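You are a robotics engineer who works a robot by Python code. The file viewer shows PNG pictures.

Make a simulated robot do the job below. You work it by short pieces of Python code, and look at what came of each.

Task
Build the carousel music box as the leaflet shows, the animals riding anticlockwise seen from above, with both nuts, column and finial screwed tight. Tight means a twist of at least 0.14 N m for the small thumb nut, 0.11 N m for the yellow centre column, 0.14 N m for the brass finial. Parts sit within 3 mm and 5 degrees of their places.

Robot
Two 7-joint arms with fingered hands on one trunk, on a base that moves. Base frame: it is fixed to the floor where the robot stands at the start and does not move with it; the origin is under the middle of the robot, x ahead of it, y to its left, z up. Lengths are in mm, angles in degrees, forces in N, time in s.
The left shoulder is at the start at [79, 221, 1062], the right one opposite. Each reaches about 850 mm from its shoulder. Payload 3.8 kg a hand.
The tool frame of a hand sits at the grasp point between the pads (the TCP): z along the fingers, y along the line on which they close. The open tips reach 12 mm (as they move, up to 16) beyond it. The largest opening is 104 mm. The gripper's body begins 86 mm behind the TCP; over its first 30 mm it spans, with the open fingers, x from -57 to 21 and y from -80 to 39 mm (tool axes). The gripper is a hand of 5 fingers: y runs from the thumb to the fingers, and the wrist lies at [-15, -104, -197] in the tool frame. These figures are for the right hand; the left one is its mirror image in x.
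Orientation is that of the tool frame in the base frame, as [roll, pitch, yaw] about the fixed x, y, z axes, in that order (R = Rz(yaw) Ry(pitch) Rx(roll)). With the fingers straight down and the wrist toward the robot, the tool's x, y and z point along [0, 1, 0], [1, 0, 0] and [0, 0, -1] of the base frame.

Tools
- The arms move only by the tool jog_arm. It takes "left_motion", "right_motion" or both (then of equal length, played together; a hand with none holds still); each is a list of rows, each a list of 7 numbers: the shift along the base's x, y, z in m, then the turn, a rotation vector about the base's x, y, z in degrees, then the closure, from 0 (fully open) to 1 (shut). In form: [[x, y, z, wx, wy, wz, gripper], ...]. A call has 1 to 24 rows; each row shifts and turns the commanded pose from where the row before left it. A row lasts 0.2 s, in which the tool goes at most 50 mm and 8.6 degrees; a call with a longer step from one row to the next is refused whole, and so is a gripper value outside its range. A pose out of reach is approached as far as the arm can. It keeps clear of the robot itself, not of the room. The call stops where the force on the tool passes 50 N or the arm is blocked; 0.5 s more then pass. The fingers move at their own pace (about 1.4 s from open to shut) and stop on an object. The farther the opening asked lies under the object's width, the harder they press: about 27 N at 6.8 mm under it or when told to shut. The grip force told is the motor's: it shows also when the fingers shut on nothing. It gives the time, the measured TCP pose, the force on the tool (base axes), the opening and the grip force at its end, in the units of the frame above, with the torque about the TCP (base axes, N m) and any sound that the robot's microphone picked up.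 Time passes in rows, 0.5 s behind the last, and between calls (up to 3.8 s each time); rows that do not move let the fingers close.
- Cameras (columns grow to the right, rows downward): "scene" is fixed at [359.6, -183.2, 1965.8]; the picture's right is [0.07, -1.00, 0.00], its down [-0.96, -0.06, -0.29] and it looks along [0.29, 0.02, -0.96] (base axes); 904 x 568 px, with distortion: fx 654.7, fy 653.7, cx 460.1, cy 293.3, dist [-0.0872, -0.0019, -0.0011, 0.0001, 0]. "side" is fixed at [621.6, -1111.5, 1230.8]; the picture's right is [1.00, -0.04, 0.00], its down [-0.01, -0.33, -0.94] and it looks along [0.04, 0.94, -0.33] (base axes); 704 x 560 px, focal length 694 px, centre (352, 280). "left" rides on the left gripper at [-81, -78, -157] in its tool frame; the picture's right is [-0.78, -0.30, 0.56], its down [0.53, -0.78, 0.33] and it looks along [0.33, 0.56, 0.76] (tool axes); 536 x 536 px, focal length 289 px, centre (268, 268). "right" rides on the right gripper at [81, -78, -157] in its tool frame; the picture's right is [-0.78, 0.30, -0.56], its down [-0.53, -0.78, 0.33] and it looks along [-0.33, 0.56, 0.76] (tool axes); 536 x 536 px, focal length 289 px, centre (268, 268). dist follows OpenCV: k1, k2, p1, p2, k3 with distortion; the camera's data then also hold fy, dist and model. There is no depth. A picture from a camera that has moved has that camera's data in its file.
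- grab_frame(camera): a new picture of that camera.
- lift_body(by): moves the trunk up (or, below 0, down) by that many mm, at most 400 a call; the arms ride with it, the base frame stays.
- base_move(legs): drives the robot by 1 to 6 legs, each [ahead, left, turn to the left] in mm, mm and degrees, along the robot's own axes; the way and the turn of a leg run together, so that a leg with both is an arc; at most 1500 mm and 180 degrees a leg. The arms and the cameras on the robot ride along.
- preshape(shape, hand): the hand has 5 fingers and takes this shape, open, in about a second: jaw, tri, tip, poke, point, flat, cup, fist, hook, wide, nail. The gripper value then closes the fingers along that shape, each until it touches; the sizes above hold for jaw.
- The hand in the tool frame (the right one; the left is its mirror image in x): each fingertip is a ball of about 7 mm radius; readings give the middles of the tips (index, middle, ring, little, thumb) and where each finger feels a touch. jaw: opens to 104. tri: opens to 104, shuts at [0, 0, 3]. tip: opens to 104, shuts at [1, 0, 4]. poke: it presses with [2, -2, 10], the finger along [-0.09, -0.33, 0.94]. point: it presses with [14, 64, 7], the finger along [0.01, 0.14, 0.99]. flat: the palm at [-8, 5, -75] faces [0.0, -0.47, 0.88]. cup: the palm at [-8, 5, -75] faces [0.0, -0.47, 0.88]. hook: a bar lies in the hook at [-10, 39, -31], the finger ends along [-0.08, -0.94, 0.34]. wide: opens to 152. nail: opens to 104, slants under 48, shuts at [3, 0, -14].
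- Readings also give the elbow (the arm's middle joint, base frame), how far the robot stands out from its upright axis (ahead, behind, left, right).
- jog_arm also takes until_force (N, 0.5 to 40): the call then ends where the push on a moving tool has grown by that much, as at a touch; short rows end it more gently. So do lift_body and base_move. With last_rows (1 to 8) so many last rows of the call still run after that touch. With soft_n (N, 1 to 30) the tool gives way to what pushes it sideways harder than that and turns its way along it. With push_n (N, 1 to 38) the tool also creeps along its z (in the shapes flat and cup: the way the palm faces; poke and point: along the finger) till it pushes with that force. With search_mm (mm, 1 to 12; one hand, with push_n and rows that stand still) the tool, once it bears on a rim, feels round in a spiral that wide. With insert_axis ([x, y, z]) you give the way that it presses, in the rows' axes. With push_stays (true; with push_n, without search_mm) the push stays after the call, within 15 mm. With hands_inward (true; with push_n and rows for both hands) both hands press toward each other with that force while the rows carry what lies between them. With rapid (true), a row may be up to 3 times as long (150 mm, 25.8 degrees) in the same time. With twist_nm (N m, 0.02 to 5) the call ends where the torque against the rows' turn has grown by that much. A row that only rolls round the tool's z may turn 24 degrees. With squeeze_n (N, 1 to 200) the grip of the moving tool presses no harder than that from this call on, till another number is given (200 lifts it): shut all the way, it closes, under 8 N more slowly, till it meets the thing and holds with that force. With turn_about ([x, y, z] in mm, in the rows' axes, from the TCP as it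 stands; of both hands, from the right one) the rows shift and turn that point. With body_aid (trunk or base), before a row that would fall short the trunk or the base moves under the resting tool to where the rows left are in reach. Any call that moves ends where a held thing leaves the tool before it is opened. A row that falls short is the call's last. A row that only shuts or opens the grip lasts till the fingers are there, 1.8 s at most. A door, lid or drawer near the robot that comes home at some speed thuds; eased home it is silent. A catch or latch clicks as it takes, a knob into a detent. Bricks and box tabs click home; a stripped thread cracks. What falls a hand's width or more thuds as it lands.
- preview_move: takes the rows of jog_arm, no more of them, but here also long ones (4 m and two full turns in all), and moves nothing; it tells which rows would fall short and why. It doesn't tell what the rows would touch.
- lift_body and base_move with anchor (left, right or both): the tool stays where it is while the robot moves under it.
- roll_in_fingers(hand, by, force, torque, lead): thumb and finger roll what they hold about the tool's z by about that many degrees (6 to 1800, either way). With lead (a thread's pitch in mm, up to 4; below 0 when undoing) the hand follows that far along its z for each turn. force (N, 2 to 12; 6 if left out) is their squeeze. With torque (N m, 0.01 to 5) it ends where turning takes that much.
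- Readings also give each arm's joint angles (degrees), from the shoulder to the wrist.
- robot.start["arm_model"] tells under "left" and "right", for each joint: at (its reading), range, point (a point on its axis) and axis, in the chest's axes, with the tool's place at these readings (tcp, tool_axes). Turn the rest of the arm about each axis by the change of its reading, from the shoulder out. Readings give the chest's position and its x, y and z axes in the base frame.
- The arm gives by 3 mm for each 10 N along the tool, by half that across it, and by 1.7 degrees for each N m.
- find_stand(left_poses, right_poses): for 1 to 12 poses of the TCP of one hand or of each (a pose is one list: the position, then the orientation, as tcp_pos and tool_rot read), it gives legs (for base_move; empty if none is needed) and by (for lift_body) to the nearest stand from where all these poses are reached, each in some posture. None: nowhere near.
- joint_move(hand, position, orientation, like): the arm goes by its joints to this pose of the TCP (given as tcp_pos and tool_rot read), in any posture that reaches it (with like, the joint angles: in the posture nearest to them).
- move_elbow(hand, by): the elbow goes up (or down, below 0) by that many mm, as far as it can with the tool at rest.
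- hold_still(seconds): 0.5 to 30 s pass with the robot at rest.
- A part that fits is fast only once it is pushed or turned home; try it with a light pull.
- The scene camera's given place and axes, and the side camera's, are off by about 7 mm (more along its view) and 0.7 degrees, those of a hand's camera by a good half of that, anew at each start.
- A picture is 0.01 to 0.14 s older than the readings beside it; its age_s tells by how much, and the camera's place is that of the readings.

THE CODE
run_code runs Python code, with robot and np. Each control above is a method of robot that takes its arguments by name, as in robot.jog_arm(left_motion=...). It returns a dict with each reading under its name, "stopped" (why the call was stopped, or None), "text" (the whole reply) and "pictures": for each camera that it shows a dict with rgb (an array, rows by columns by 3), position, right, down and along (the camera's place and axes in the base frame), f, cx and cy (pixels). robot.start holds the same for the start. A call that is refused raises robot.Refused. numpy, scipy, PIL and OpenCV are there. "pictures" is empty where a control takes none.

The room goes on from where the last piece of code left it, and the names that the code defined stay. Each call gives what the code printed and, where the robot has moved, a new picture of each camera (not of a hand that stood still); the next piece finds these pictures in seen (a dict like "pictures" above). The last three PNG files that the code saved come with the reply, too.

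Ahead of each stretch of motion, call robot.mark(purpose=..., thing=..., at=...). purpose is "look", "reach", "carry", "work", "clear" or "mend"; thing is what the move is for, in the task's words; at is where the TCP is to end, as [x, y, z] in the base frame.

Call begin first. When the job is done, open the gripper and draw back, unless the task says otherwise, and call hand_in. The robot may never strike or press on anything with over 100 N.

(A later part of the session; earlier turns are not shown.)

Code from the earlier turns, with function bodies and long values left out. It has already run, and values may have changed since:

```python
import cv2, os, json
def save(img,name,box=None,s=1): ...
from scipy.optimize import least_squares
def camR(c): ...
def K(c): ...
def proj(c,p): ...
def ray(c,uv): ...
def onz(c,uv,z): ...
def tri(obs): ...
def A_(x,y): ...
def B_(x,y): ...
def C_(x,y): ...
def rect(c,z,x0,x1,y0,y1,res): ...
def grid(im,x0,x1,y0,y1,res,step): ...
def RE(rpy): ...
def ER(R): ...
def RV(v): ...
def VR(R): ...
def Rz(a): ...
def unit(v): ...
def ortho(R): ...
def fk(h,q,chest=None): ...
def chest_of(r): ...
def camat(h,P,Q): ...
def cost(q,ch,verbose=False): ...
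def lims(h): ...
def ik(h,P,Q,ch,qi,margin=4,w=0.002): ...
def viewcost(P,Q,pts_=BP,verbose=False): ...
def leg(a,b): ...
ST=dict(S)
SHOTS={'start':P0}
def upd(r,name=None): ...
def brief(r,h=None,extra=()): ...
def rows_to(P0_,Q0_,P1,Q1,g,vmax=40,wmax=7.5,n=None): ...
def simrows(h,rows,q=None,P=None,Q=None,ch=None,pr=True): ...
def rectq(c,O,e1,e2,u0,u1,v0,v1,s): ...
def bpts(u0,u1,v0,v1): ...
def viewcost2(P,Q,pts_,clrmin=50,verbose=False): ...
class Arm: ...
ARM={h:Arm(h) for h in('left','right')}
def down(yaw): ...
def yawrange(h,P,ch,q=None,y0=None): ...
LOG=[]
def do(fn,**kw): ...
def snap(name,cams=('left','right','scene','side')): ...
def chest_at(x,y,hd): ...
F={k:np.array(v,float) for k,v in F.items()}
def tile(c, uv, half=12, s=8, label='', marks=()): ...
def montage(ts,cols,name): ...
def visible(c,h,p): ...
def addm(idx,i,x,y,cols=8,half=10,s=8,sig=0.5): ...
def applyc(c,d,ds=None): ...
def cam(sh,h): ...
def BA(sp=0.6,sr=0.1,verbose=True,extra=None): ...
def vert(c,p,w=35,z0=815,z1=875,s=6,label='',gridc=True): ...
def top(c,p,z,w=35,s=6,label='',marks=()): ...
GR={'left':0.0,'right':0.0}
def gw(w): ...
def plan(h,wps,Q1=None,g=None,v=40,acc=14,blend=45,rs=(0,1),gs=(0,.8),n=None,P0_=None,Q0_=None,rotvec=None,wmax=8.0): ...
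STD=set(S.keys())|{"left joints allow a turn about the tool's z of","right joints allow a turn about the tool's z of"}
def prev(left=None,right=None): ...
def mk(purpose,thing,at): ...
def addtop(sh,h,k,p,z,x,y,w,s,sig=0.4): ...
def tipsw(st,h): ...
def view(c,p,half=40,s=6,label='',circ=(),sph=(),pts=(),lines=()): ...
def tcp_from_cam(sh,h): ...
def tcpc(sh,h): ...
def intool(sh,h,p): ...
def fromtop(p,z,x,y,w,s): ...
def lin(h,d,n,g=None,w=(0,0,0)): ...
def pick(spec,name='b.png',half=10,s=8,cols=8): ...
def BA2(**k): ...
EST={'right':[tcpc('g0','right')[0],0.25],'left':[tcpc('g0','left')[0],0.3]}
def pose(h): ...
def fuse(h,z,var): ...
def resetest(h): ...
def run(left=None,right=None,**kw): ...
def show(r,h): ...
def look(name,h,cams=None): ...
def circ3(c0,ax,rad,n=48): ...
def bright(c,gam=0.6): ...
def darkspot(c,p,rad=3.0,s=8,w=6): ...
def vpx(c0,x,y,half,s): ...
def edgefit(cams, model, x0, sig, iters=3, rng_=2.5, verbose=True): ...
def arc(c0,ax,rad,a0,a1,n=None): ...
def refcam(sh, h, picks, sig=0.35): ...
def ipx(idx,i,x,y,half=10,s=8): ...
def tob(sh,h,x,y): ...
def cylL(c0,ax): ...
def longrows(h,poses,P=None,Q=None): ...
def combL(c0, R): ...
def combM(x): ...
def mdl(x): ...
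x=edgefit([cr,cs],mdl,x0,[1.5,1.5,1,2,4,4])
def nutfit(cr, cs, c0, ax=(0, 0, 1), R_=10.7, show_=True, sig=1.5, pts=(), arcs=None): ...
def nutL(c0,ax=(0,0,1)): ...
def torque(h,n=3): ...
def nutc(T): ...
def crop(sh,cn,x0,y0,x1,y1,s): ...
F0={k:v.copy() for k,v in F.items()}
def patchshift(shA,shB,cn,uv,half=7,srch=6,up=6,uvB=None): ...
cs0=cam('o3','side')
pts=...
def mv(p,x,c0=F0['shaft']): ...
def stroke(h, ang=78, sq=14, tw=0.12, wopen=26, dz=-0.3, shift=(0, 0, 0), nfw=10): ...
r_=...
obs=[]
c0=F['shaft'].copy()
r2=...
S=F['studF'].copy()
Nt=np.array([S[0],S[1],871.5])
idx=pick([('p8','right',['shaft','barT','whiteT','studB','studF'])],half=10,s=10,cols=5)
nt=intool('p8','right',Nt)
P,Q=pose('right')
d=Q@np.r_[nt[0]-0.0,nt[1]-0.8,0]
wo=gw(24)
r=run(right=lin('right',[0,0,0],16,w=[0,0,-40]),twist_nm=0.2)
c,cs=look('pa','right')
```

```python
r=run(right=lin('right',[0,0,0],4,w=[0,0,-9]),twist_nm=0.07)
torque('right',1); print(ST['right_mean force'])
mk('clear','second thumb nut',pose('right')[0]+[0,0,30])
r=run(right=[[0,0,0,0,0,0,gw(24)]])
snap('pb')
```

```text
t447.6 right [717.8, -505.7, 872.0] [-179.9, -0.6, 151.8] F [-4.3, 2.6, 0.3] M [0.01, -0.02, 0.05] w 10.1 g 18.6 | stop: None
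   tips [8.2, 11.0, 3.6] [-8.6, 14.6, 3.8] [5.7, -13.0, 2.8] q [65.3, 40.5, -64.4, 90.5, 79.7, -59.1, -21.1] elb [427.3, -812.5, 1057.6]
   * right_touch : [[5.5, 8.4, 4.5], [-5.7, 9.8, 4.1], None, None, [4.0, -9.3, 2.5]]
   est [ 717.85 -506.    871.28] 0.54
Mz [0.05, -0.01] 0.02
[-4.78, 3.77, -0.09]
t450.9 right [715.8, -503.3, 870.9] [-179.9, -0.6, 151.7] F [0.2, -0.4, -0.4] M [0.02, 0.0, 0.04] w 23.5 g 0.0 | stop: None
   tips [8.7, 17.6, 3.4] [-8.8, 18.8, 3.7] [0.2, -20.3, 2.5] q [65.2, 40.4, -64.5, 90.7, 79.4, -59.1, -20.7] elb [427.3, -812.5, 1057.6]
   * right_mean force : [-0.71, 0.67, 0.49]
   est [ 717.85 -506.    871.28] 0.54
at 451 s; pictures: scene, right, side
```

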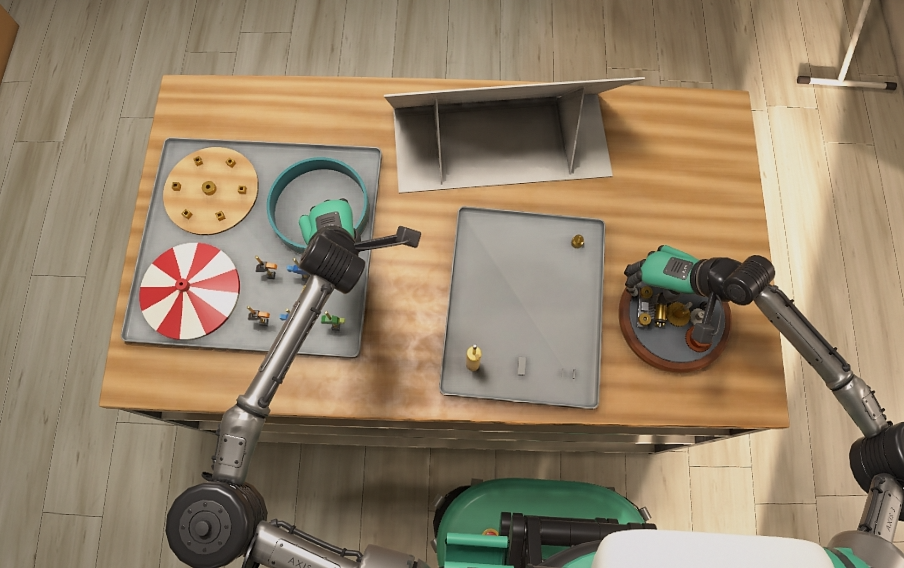

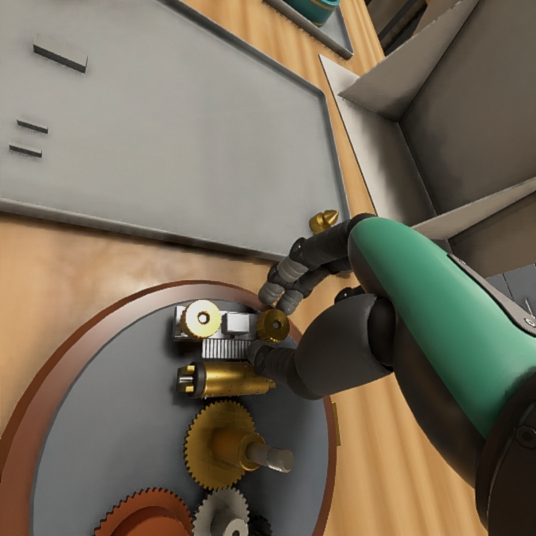

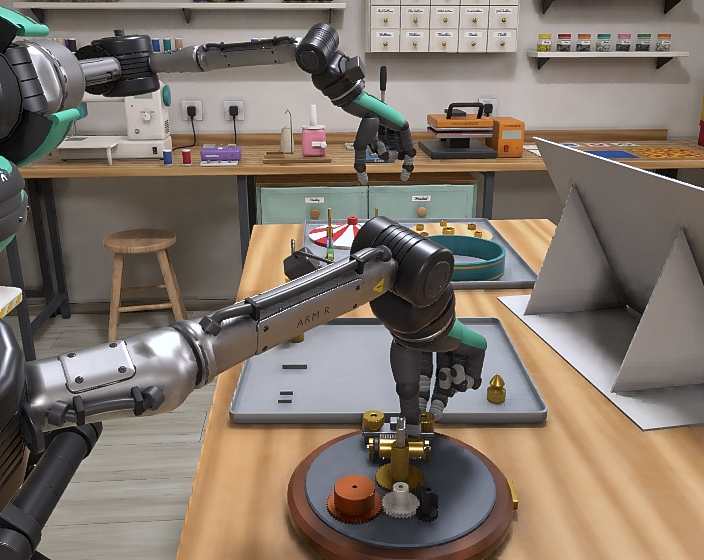

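```python
ks=set()
for fn,kw,r in LOG: ks|=set(k for k in r if not k.startswith('stopped in'))
print(ks-set(STD))
resetest('right')
cl,cs=look('r0','left')
save(cv2.resize(SHOTS['r0']['left']['rgb'],None,fx=2,fy=2,interpolation=cv2.INTER_CUBIC),'a.png')
save(np.vstack([crop('r0','side',290,190,550,310,5),cv2.resize(crop('r0','scene',115,130,395,365,4),(1300,1091))]),'b.png')
```

```text
{'left_mean force', 'right_touch', 'right_mean force', 'strokes', 'fingers rolled', 'the left hand was carried 22.0 mm aside', 'left_touch'}
at 451 s; pictures: a.png, b.png
```

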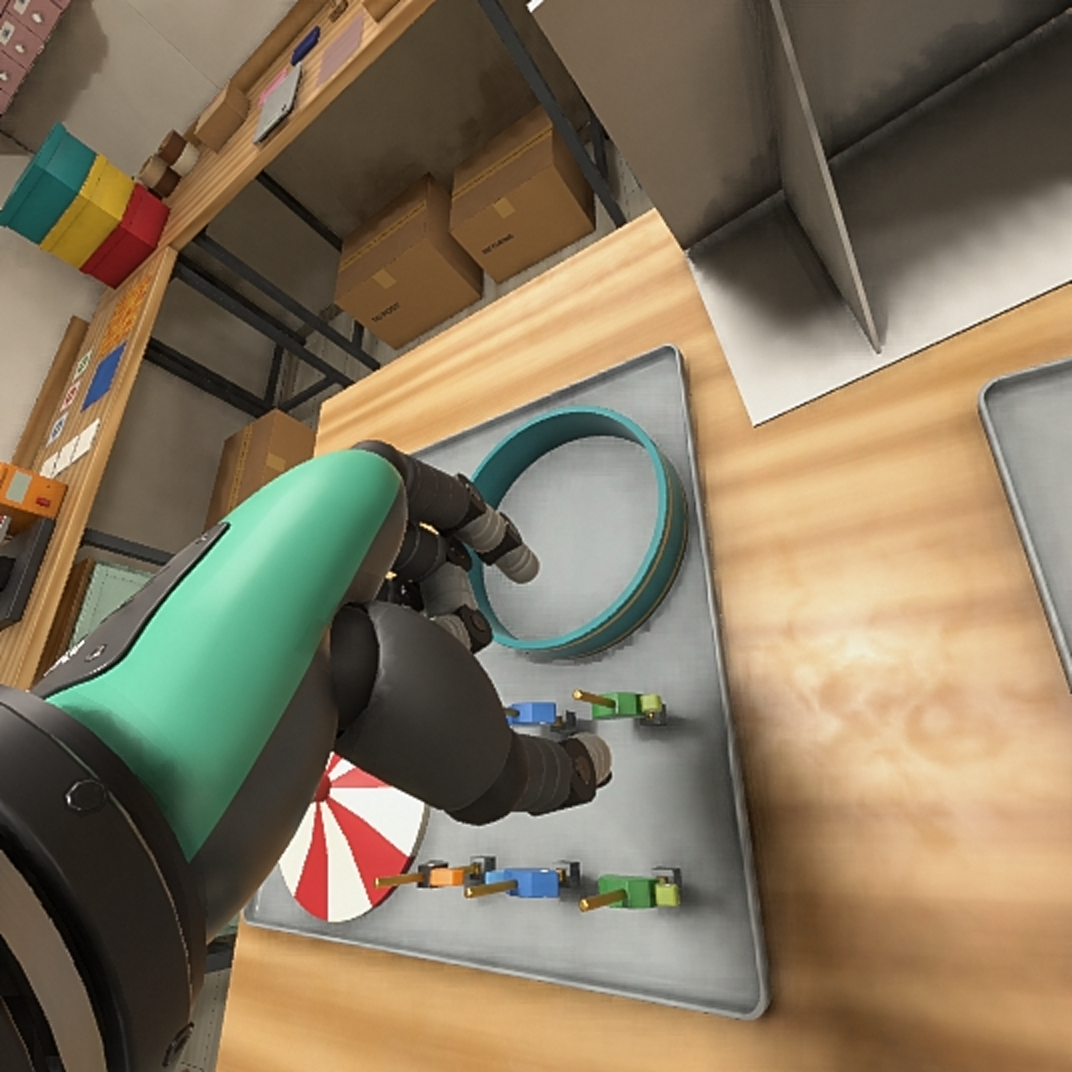

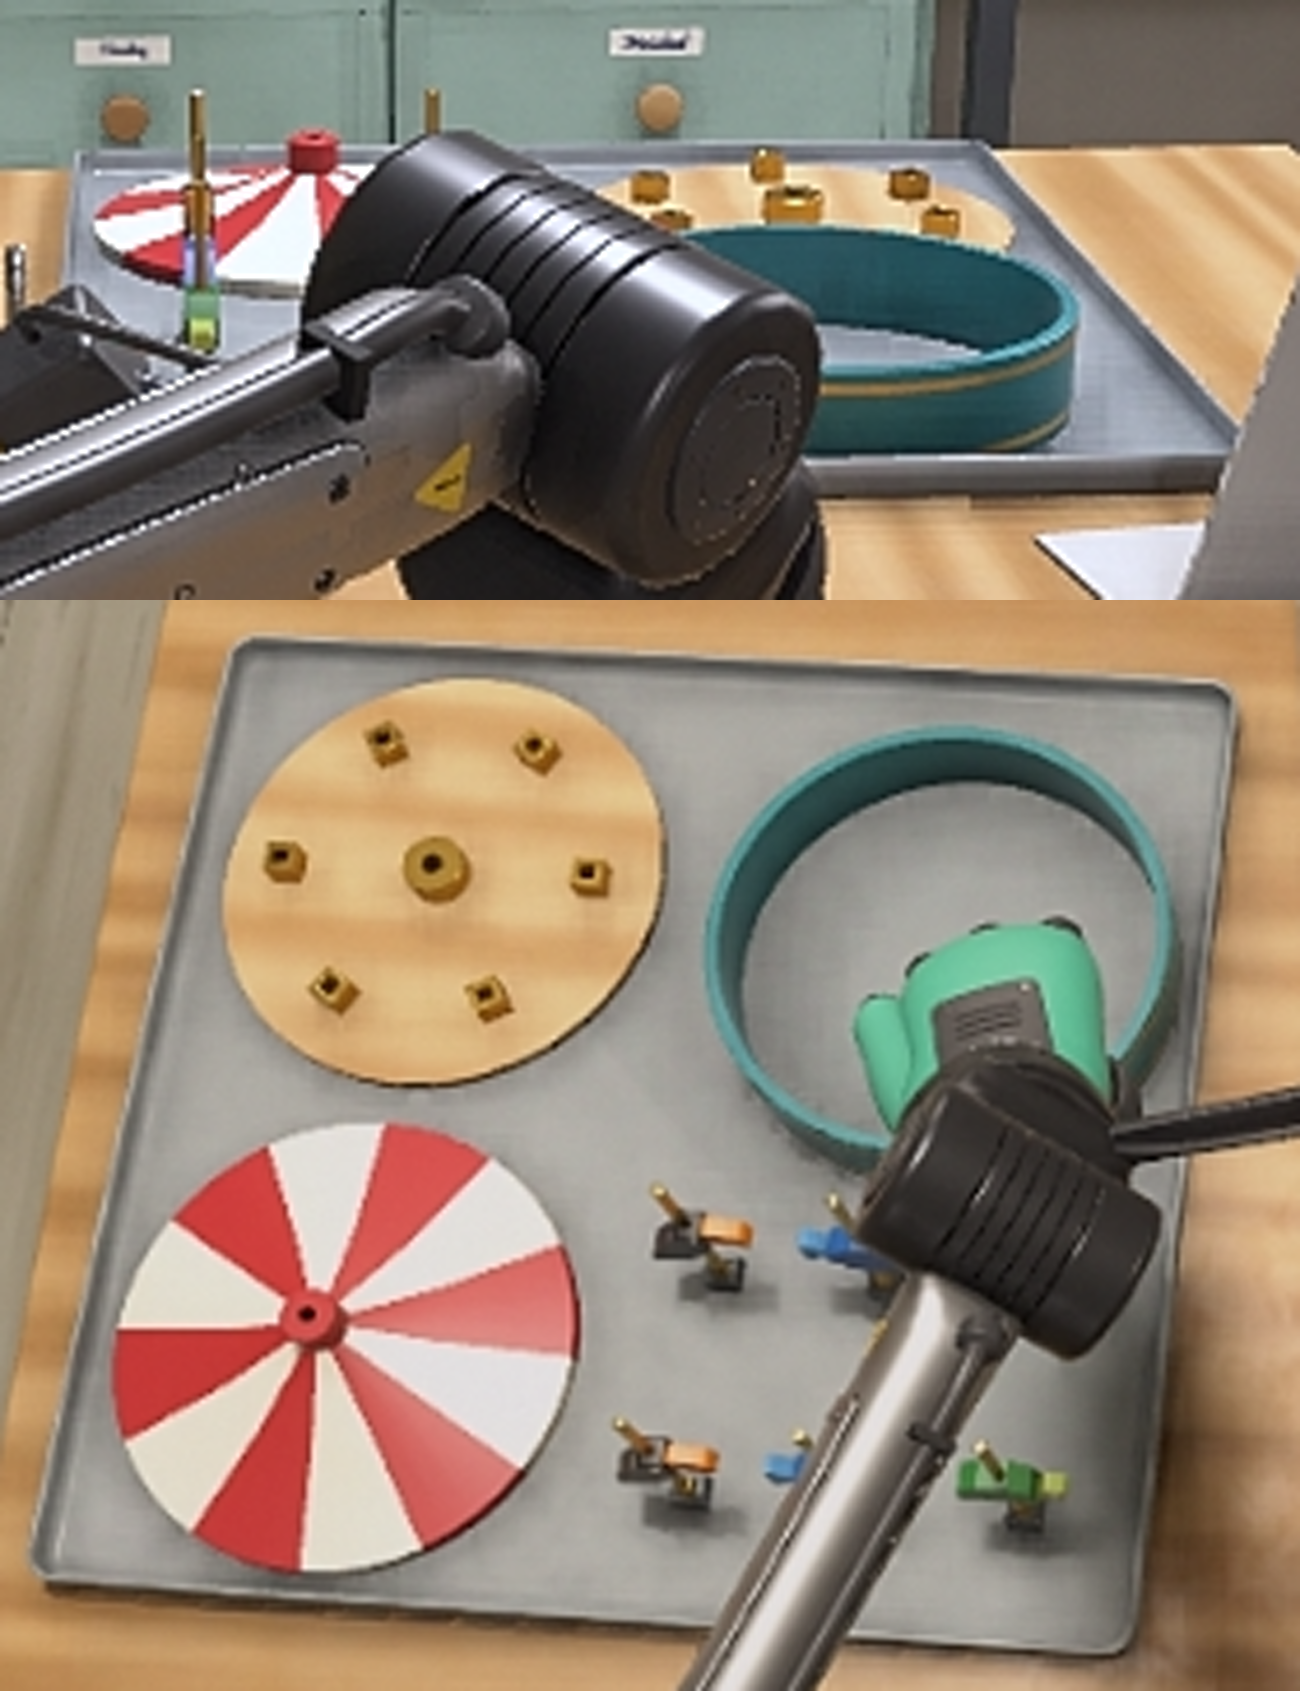

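```python
cams=[cam('r0','left'),cam('o3','side') if False else cam('p4','side'),cam('start','scene'),cam('o1','side')]
sc=cam('start','scene')
print(onz(sc,(319,158),858),onz(sc,(267,204),858),onz(sc,(368,204),858))
def overlay(c,lines,x0,y0,x1,y1,s):
    im=cv2.resize(c['rgb'][y0:y1,x0:x1],None,fx=s,fy=s,interpolation=cv2.INTER_CUBIC).copy()
    for L in lines:
        for t in np.round((np.atleast_2d(proj(c,np.array(L)))-[x0,y0]+OFF)*s*16).astype(np.int32): cv2.circle(im,tuple(map(int,t)),14,(255,0,255),-1,cv2.LINE_AA,4)
    return im
OFF=0.0
Z=[0,0,1]
def ringm(x):
    cx,cy,zt,ro,ri=x
    return [(0,arc([cx,cy,zt],Z,ro,-170,30)),(0,arc([cx,cy,zt],Z,ri,-170,30)),(0,arc([cx,cy,823],Z,ri,-40,40)),
            (2,arc([cx,cy,zt],Z,ro,-110,110)),(2,arc([cx,cy,zt],Z,ri,-180,180)),
            (3,arc([cx,cy,zt],Z,ro,-20,200)),(3,arc([cx,cy,zt],Z,ri,-160,-20)),(3,arc([cx,cy,823],Z,ri,50,130))]
x0=np.array([855,85,858,94,89.])
ims=[overlay(cams[0],[L for i,L in ringm(x0) if i==0],220,190,360,340,4),overlay(cams[2],[L for i,L in ringm(x0) if i==2],250,135,390,285,4),overlay(cams[3],[L for i,L in ringm(x0) if i==3],385,180,525,330,4)]
save(np.hstack(ims),'a.png')
```

```text
[950.23 111.17 858.  ] [848.15 196.27 858.  ] [860.34   6.73 858.  ]
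at 451 s; pictures: a.png
```

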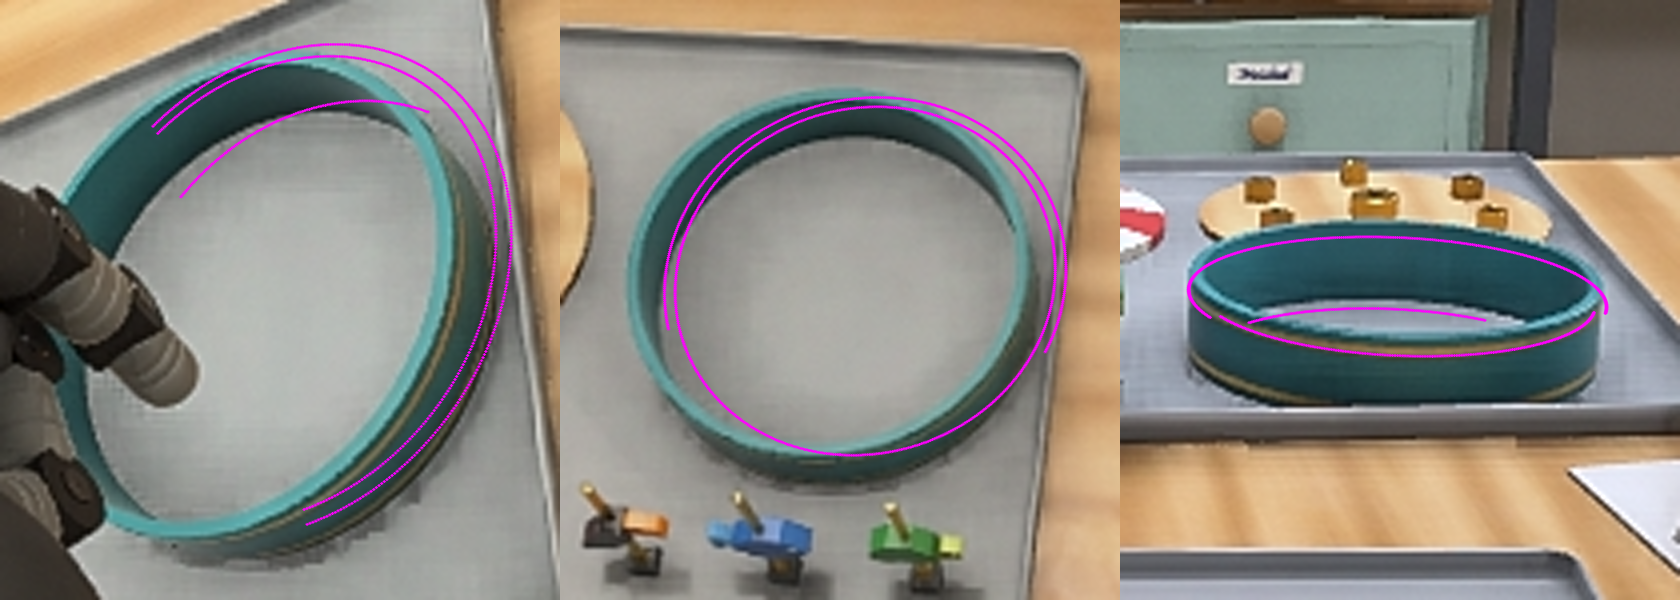

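```python
OFF=0.5
x0=np.array([855,101,862,94,89.])
x=edgefit(cams,ringm,x0,[5,5,5,3,3],iters=5,rng_=2.0)
ims=[overlay(cams[0],[L[::3] for i,L in ringm(x) if i==0],220,190,360,340,4),overlay(cams[2],[L[::3] for i,L in ringm(x) if i==2],250,135,390,285,4),overlay(cams[3],[L[::3] for i,L in ringm(x) if i==3],385,180,525,330,4)]
save(np.hstack(ims),'a.png'); RING=x
# base: plate and wood profile
cs=cam('p8','side'); C=F['shaft']
print(C)
montage([vert(cs,C,125,810,920,5,'base side')],1,'b.png')
```

```text
Traceback (most recent call last):
  File "code117", line 3, in <module>
    x=edgefit(cams,ringm,x0,[5,5,5,3,3],iters=5,rng_=2.0)
  File "code50", line 20, in edgefit
    rr_=least_squares(f,x,loss='cauchy'); x=rr_.x
  File "code50", line 18, in f
    o=[(((np.atleast_2d(proj(cams[ci],Pl))-tt)*nn).sum(1)*ww)/0.4 for (ci,Pl),(tt,nn,ww) in zip(model(y),T_)]
          ~~~~~~~~~~~~~~~~~~~~~~~~~~~~~~~~^~~
ValueError: operands could not be broadcast together with shapes (306,2) (313,2)
at 451 s; pictures: none, as the robot has not moved
```

```python
def A_(c0,rad,a0,a1): return arc(c0,Z,rad,a0,a1,n=max(8,int(abs(a1-a0)/3)))
def ringm(x):
    cx,cy,zt,ro,ri=x
    return [(0,A_([cx,cy,zt],ro,-10,30)),(0,A_([cx,cy,zt],ri,-170,30)),(0,A_([cx,cy,823],ri,-40,40)),
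            (2,A_([cx,cy,zt],ro,-60,130)),(2,A_([cx,cy,zt],ri,-180,180)),
            (3,A_([cx,cy,zt],ro,-10,190)),(3,A_([cx,cy,zt],ri,-160,-20)),(3,A_([cx,cy,823],ri,50,130))]
x=edgefit(cams,ringm,x0,[5,5,5,3,3],iters=5,rng_=2.0)
ims=[overlay(cams[0],[L for i,L in ringm(x) if i==0],220,190,360,340,4),overlay(cams[2],[L for i,L in ringm(x) if i==2],250,135,390,285,4),overlay(cams[3],[L for i,L in ringm(x) if i==3],385,180,525,330,4)]
save(np.hstack(ims),'a.png'); RING=x
cs=cam('p8','side'); C=F['shaft']
print(C)
montage([vert(cs,C,125,780,920,5,'base side')],1,'b.png')
```

```text
fit [854.49 101.17 862.73  90.95  91.03] +- [0.14 0.17 0.19 0.18 0.09] med res 0.3909077262579669
[ 688.97 -569.76  909.67]
at 451 s; pictures: a.png, b.png
```

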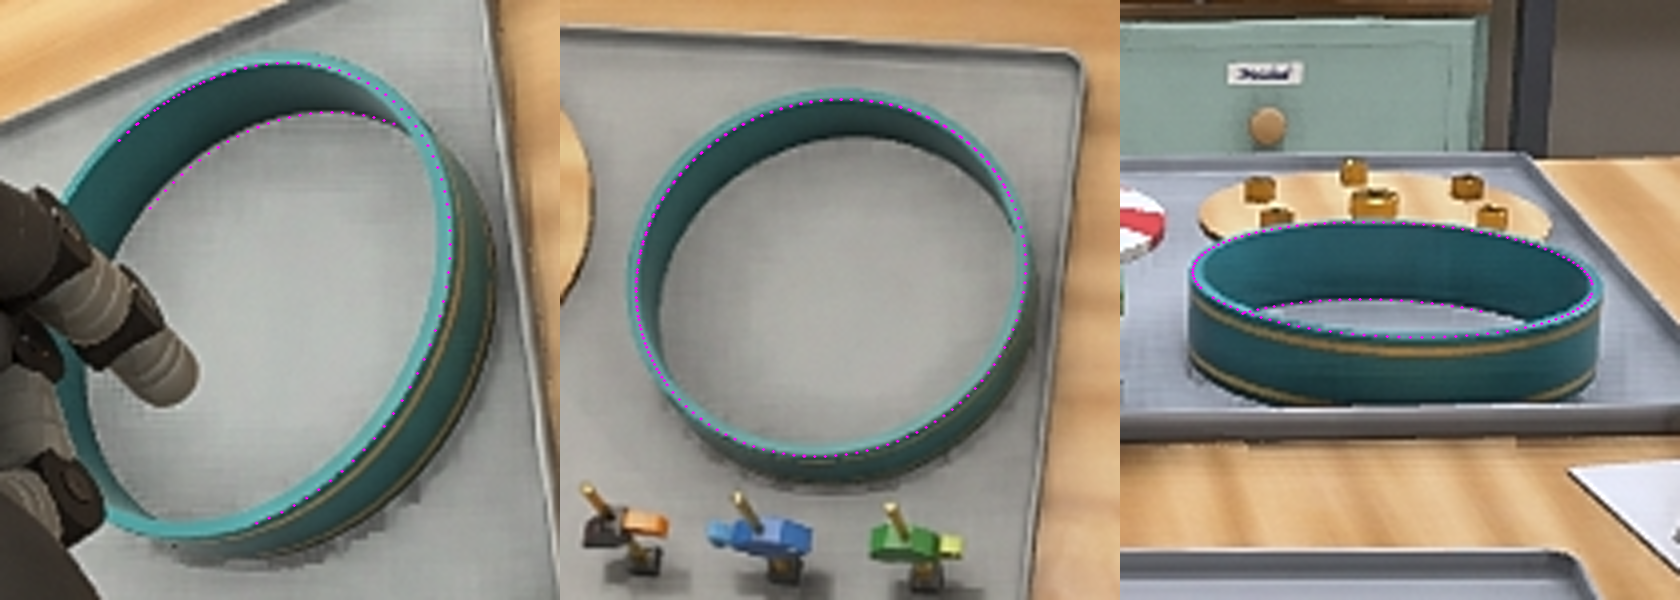

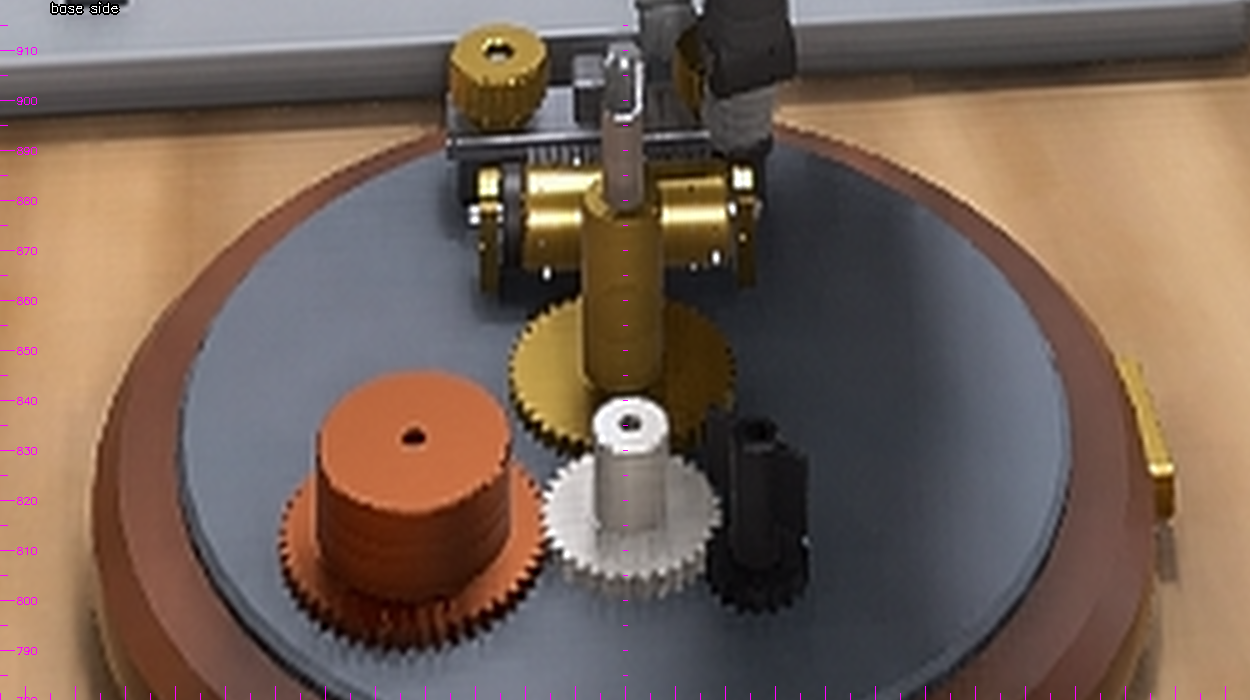

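```python
def recol(c,fn):
    d=dict(c); a=c['rgb'].astype(np.float32); g=fn(a); d['rgb']=np.stack([g,g,g],-1); return d
teal=lambda a: 255*np.clip(((a[...,1]+a[...,2])/2-a[...,0])/(a.sum(2)/3+10),-0.1,0.45)
tc=[recol(c,teal) for c in cams]
def ringm(x):
    cx,cy,zt,ro,ri=x
    return [(0,A_([cx,cy,zt],ro,-10,45)),(0,A_([cx,cy,zt],ri,-190,-80)),(0,A_([cx,cy,823],ri,-25,45)),(0,A_([cx,cy,823],ro,-140,-70)),
            (2,A_([cx,cy,zt],ro,-30,100)),(2,A_([cx,cy,zt],ri,-225,-75)),(2,A_([cx,cy,823],ri,-30,100)),(2,A_([cx,cy,823],ro,-130,-75)),
            (3,A_([cx,cy,zt],ro,0,40)),(3,A_([cx,cy,zt],ro,140,170)),(3,A_([cx,cy,zt],ri,-130,-65)),(3,A_([cx,cy,823],ri,55,115))]
x=edgefit(tc,ringm,np.array([854.5,101,863,94.5,89.5]),[5,5,5,3,3],iters=5,rng_=2.0)
ims=[overlay(cams[0],[L for i,L in ringm(x) if i==0],220,190,360,340,4),overlay(cams[2],[L for i,L in ringm(x) if i==2],250,135,390,285,4),overlay(cams[3],[L for i,L in ringm(x) if i==3],385,180,525,330,4)]
save(np.hstack(ims),'a.png'); RING=x
bc=[cam('p8','side'),cam('p4','right'),cam('p8','right')]
montage([top(bc[0],C+[0,-80,0],839,30,8,'side 839'),top(cam('p4','right'),F0['shaft']+[8.08+75,-3.2-35,0],839,30,8,'hand 839'),vert(bc[0],C+[-90,0,0],30,810,870,8,'left edge')],3,'b.png')
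```

```text
fit [857.66 103.25 862.84  93.05  89.02] +- [0.13 0.13 0.22 0.18 0.1 ] med res 0.20044970420076216
at 451 s; pictures: a.png, b.png
```

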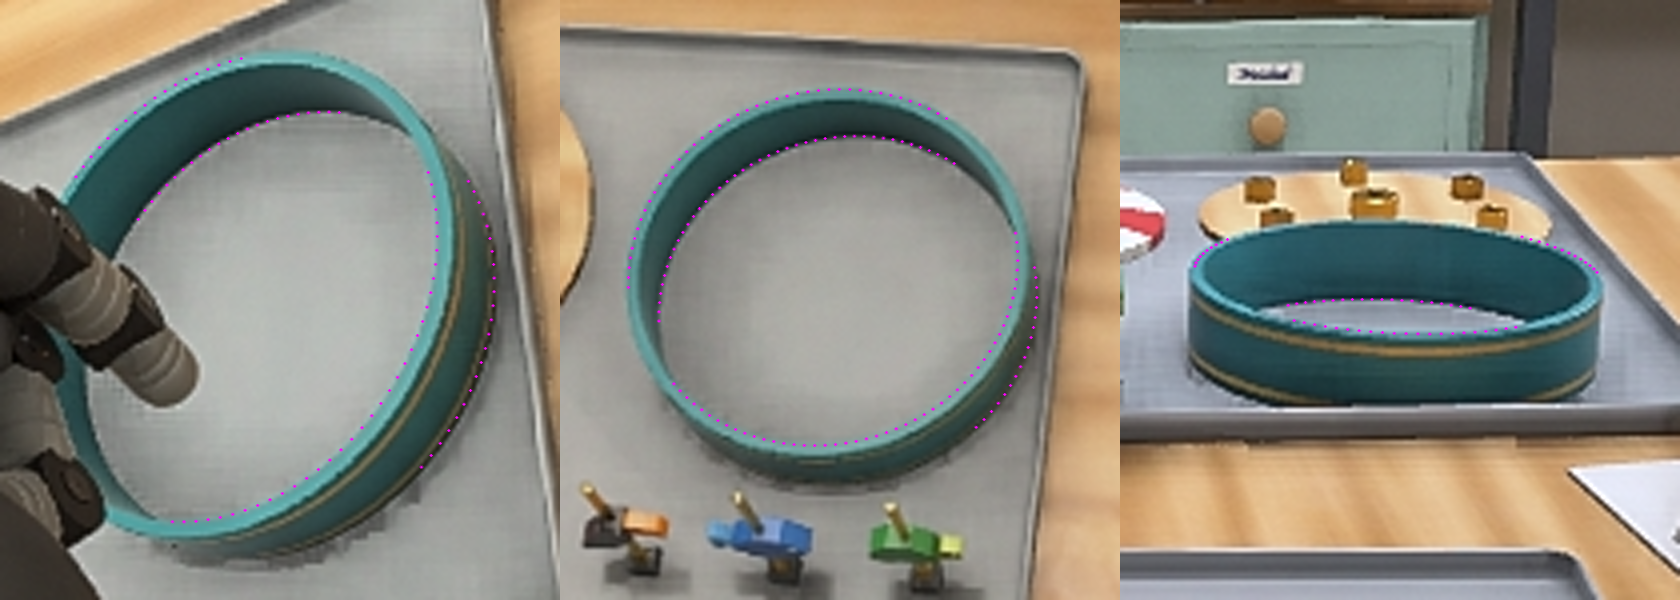

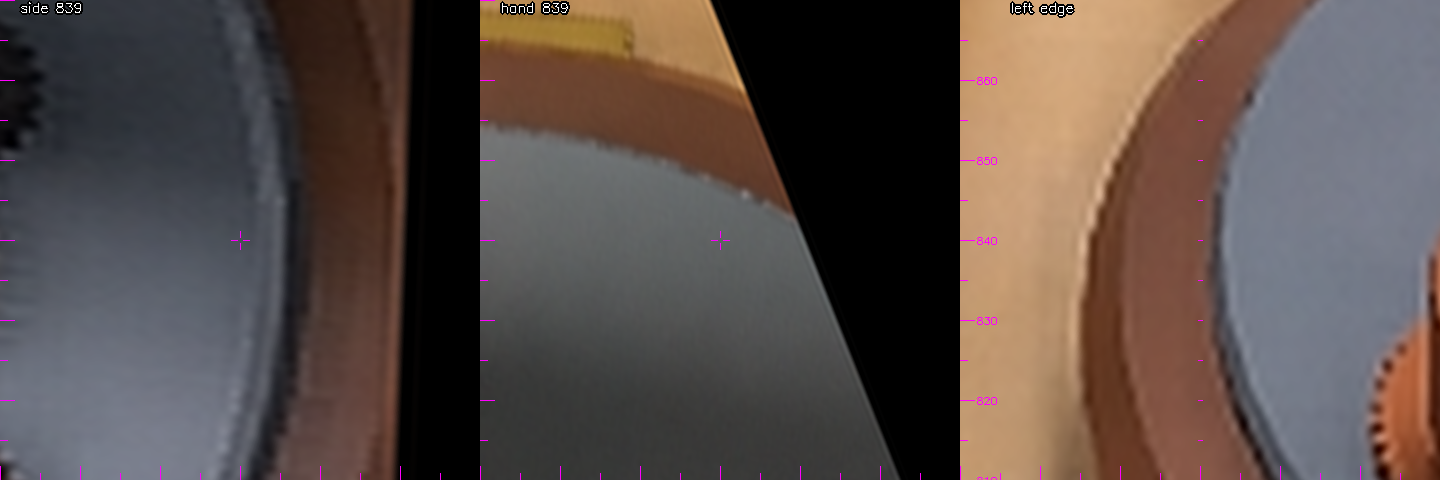

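```python
RC=np.array([857.0,102.5,823.])
def Rx(a): return RV(np.array([a,0,0.]))
def ringpose(c,zb,yaw,tau=14,zg=23.):
    a=np.radians(yaw-90); u=np.array([np.cos(a),np.sin(a),0]); Q=down(yaw)@Rx(-tau)
    return np.array([c[0],c[1],zb+zg])-91.2*u-Q@np.array([0,0,3.]),Q
G,QG=ringpose(RC,823,142); print(G,ER(QG))
ch=chest_of(ST); q=np.array(ST['left_joint angles'],float)
for c_,zb,yaw in [(RC,900,142),(RC,823,142),(RC,965,142),((765,-60),965,120),((730,-300),965,95),(C,940,70),(C,839,70),(C,839,55),(C,839,85)]:
    P_,Q_=ringpose(c_,zb,yaw); q,e,ps=ARM['left'].ik(P_,Q_,ch,q,it=100,center=8); print(P_.round(),yaw,round(e,2),q.round(),ps[3].round())
montage([top(cam('start','scene'),[790,20,0],830,110,3,'scene',[(RC,93.5),(G,5)]),top(cam('r0','left'),[790,20,0],830,110,3,'left',[(RC,93.5),(G,5)])],2,'a.png')
```

```text
[800.4   30.06 848.91] [166.   0. 142.]
[800.  30. 926.] 142 0.0 [  96.   59. -102.   84.   38.  -72.   92.] [ 395.   32. 1163.]
[800.  30. 849.] 142 0.0 [  86.   55. -102.   78.   33.  -67.   98.] [ 405.   21. 1132.]
[800.  30. 991.] 142 0.0 [ 98.  60. -94.  86.  40. -79.  84.] [ 389.   37. 1173.]
[ 685. -106.  991.] 120 0.0 [ 97.  75. -93. 127.  38. -82.  87.] [ 323.   72. 1170.]
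[ 638. -308.  991.] 95 0.0 [ 95.  53. -92. 136.  37. -87.  89.] [ 416.   15. 1166.]
[ 603. -538.  966.] 70 0.0 [ 93.  17. -94. 118.  33. -82.  87.] [ 505. -147. 1150.]
[ 603. -538.  865.] 70 0.0 [  83.   16. -103.  112.   19.  -76.   92.] [ 497. -152. 1096.]
[ 614. -517.  865.] 55 0.0 [  85.   26. -103.  115.   21.  -57.   78.] [ 485.  -99. 1108.]
[ 597. -562.  865.] 85 0.0 [ 75.   5. -97. 104.  16. -93.  97.] [ 489. -208. 1060.]
at 451 s; pictures: a.png
```

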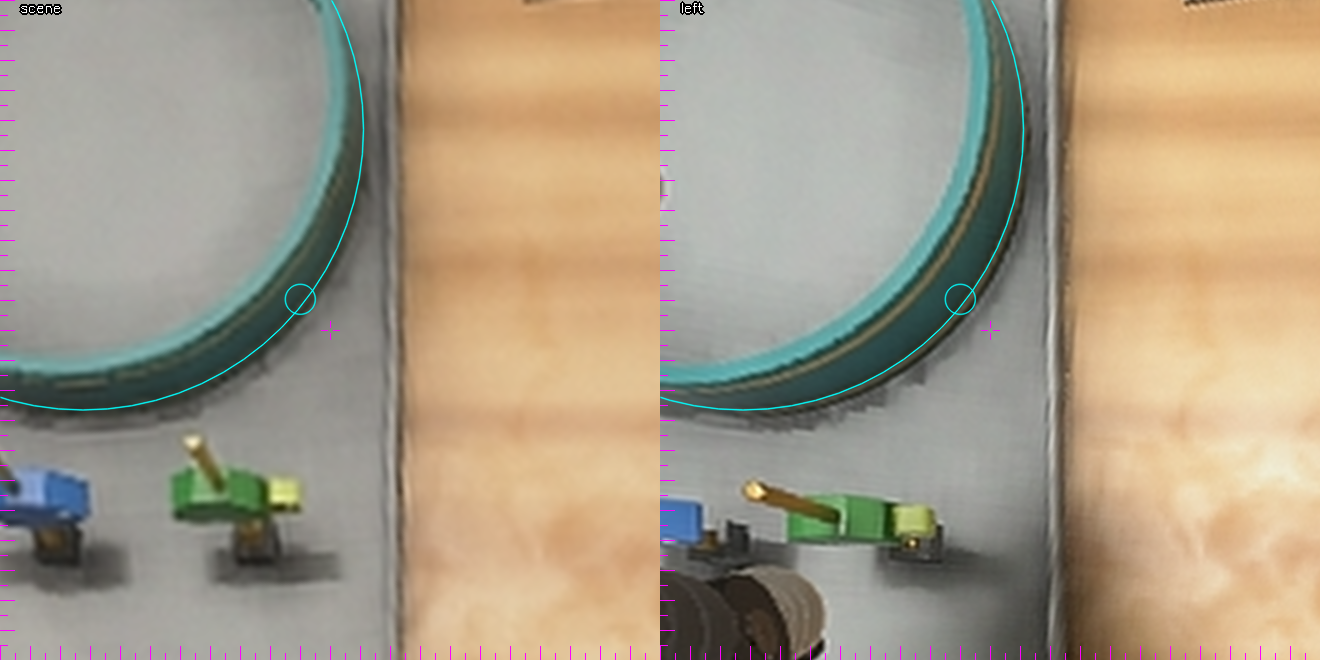

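```python
G,QG=ringpose(RC,823,145)
mk('reach','teal ring',G)
r=do('preshape',shape='tri',hand='left'); GR['left']=0; resetest('left')
P,Q=pose('right')
rl=plan('left',[G+[0,0,90],G+[0,0,42]],QG,g=gw(28),v=30,acc=10,blend=50,rs=(0,.85),gs=(0.1,.8))
rr=plan('right',[P+[0,0,75],[600,-720,1010],[560,-790,1010]],down(100),g=gw(40),v=40,acc=12,blend=50,rs=(0.2,1),gs=(0.3,1))
print(len(rl),len(rr)); n=max(len(rl),len(rr))
rl=plan('left',[G+[0,0,90],G+[0,0,42]],QG,g=gw(28),n=n,blend=50,rs=(0,.85),gs=(0.1,.8),v=30,acc=10)
prev(left=rl,right=rr+[[0,0,0,0,0,0,rr[-1][6]]]*(n-len(rr)))
r=run(left=rl,right=rr,squeeze_n=200)
cl,cs=look('r1','left')
def ringov(c,ctr,zb,ax=Z):
    ax=unit(np.array(ax,float)); c0=np.array([ctr[0],ctr[1],zb])
    return [circ3(c0+40*ax,ax,93.5,120),circ3(c0+40*ax,ax,89,120),circ3(c0,ax,89,120),circ3(c0,ax,93.5,120)]
save(overlay(cl,ringov(cl,RC,823),130,110,430,410,4),'a.png')
```

```text
8 13
every row is in reach
t454.9 left [804.0, 26.9, 889.7] [166.1, -0.3, 145.0] F [-0.6, -0.5, -0.1] M [0.0, 0.0, -0.03] w 28.8 g 0.1 | stop: None
   tips [-8.9, 20.7, 3.9] [8.5, 22.0, 4.1] [0.4, -22.4, 2.8] q [94.2, 54.2, -105.6, 79.4, 38.1, -71.9, 97.9] elb [411.5, 18.1, 1157.5]
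   est [804.07  26.98 890.03] 0.76
t454.9 right [564.0, -794.6, 1010.1] [179.9, 0.1, 99.8] F [-0.5, -0.6, -0.8] M [0.0, 0.0, 0.0] w 37.7 g 0.0 | stop: None
   tips [9.6, 26.7, 3.9] [-9.8, 27.0, 4.2] [0.6, -26.7, 2.7] q [63.7, 112.6, -55.8, 131.5, 91.4, -48.6, 16.1] elb [151.7, -921.8, 1231.0]
   est [ 564.  -794.6 1010.1] 0.89
at 455 s; pictures: scene, right, left, side, a.png
```

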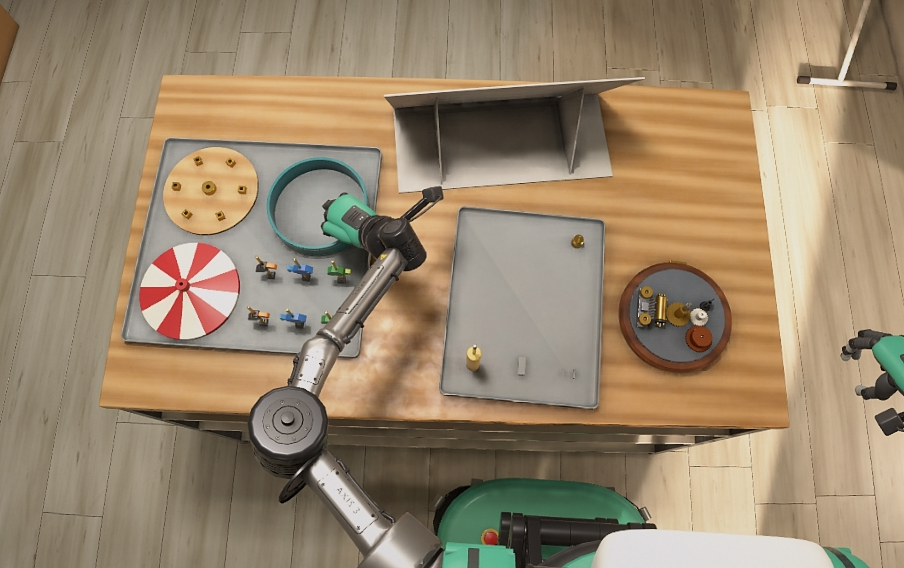

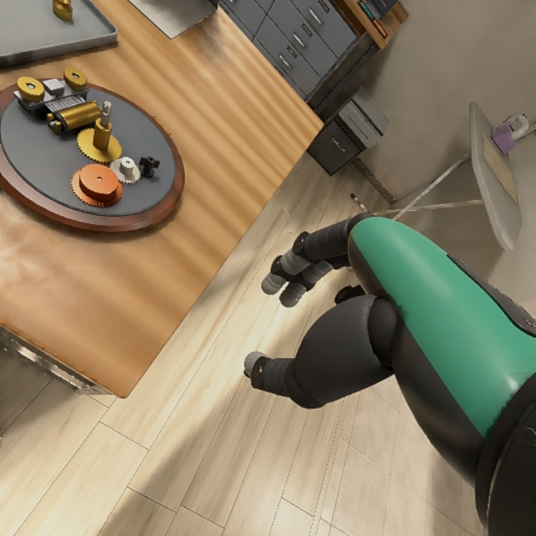

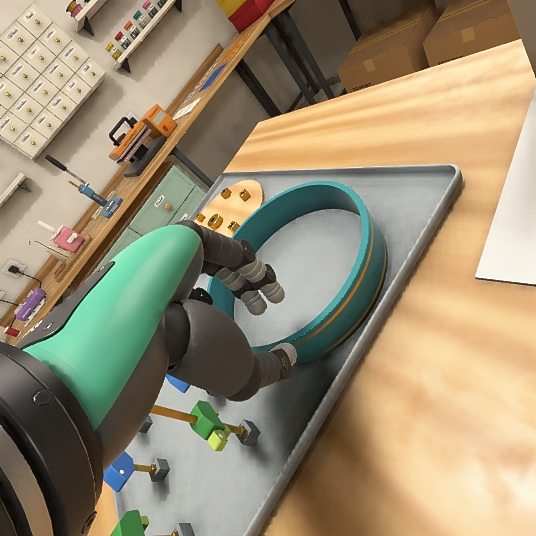

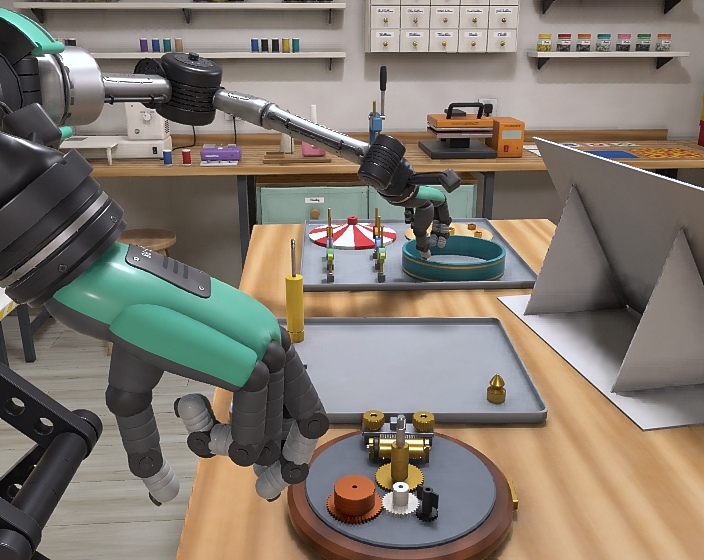

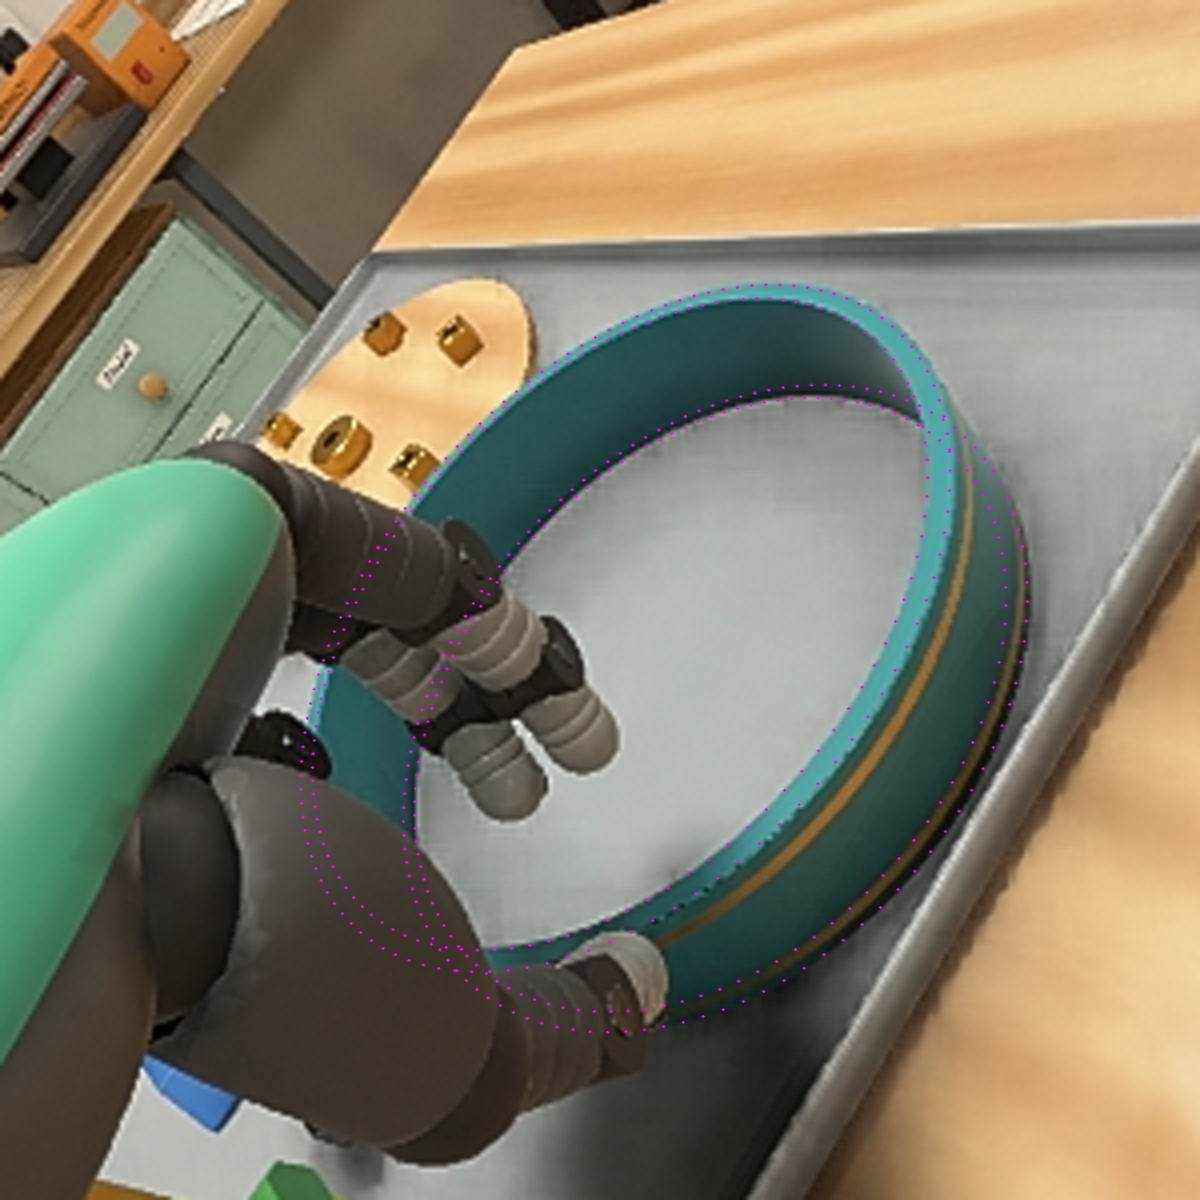

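```python
G,QG=ringpose(RC+[-0.3,-0.3,0],823,145)
r=run(left=plan('left',[G],v=14,acc=7),until_force=5)
r=run(left=[[0,0,0,0,0,0,1.0]]*3,squeeze_n=22); print(r.get('left_mean force'))
mk('carry','teal ring to the base',ringpose(C,839,70)[0])
r=run(left=lin('left',[0,0,4],1)+lin('left',[0,0,21],3)+lin('left',[0,0,0],2)); print(r.get('left_mean force'))
cl,cs=look('r2','left')
P,Q=tcpc('r2','left'); dz=P[2]-G[2]
save(np.hstack([overlay(cl,ringov(cl,RC,823+dz),150,130,410,390,3),cv2.resize(overlay(cs,ringov(cs,RC,823+dz),385,170,525,310,6),(780,780))]),'a.png')
```

```text
t457.1 left [803.7, 28.0, 849.4] [166.2, -0.3, 145.0] F [-0.2, 0.5, 0.0] M [-0.03, 0.0, 0.0] w 28.8 g 0.1 | stop: None
   tips [-8.9, 20.7, 3.9] [8.5, 22.0, 4.1] [0.4, -22.4, 2.8] q [89.5, 52.4, -105.8, 76.1, 35.7, -68.7, 101.1] elb [420.9, 15.4, 1136.9]
   est [803.88  27.27 849.08] 0.52
t459.6 left [803.7, 28.0, 849.4] [166.2, -0.3, 145.0] F [0.0, -0.3, -0.2] M [-0.03, 0.02, 0.05] w 0.0 g 21.9 | stop: None
   tips [-8.3, 6.3, 4.8] [6.1, 5.1, 3.6] [-1.2, -8.9, 2.6] q [89.5, 52.4, -105.8, 76.1, 35.8, -68.7, 101.1] elb [420.9, 15.4, 1136.9]
   * left_mean force : [-0.16, 0.14, 0.11]
   * left_touch : [[-8.8, 1.5, 2.5], [6.7, 1.0, 3.0], None, None, [-1.5, -4.3, 2.8]]
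   est [803.88  27.27 849.08] 0.52
[-0.16, 0.14, 0.11]
t460.9 left [805.3, 27.1, 874.4] [166.3, -0.4, 145.1] F [0.6, 0.5, -0.9] M [-0.08, 0.01, -0.04] w 0.5 g 22.3 | stop: None
   tips [-8.3, 6.3, 4.8] [9.4, 5.2, 5.6] [1.0, -9.1, 1.8] q [92.9, 53.6, -106.3, 78.2, 37.6, -70.5, 99.1] elb [415.0, 18.0, 1150.0]
   * left_mean force : [0.13, -0.12, -0.82]
   * left_touch : [[-9.4, 2.4, 2.2], [11.1, 0.5, 3.5], None, None, [1.1, -4.7, 4.2]]
   est [804.29  27.22 874.17] 0.48
[0.13, -0.12, -0.82]
at 461 s; pictures: scene, left, side, a.png
```

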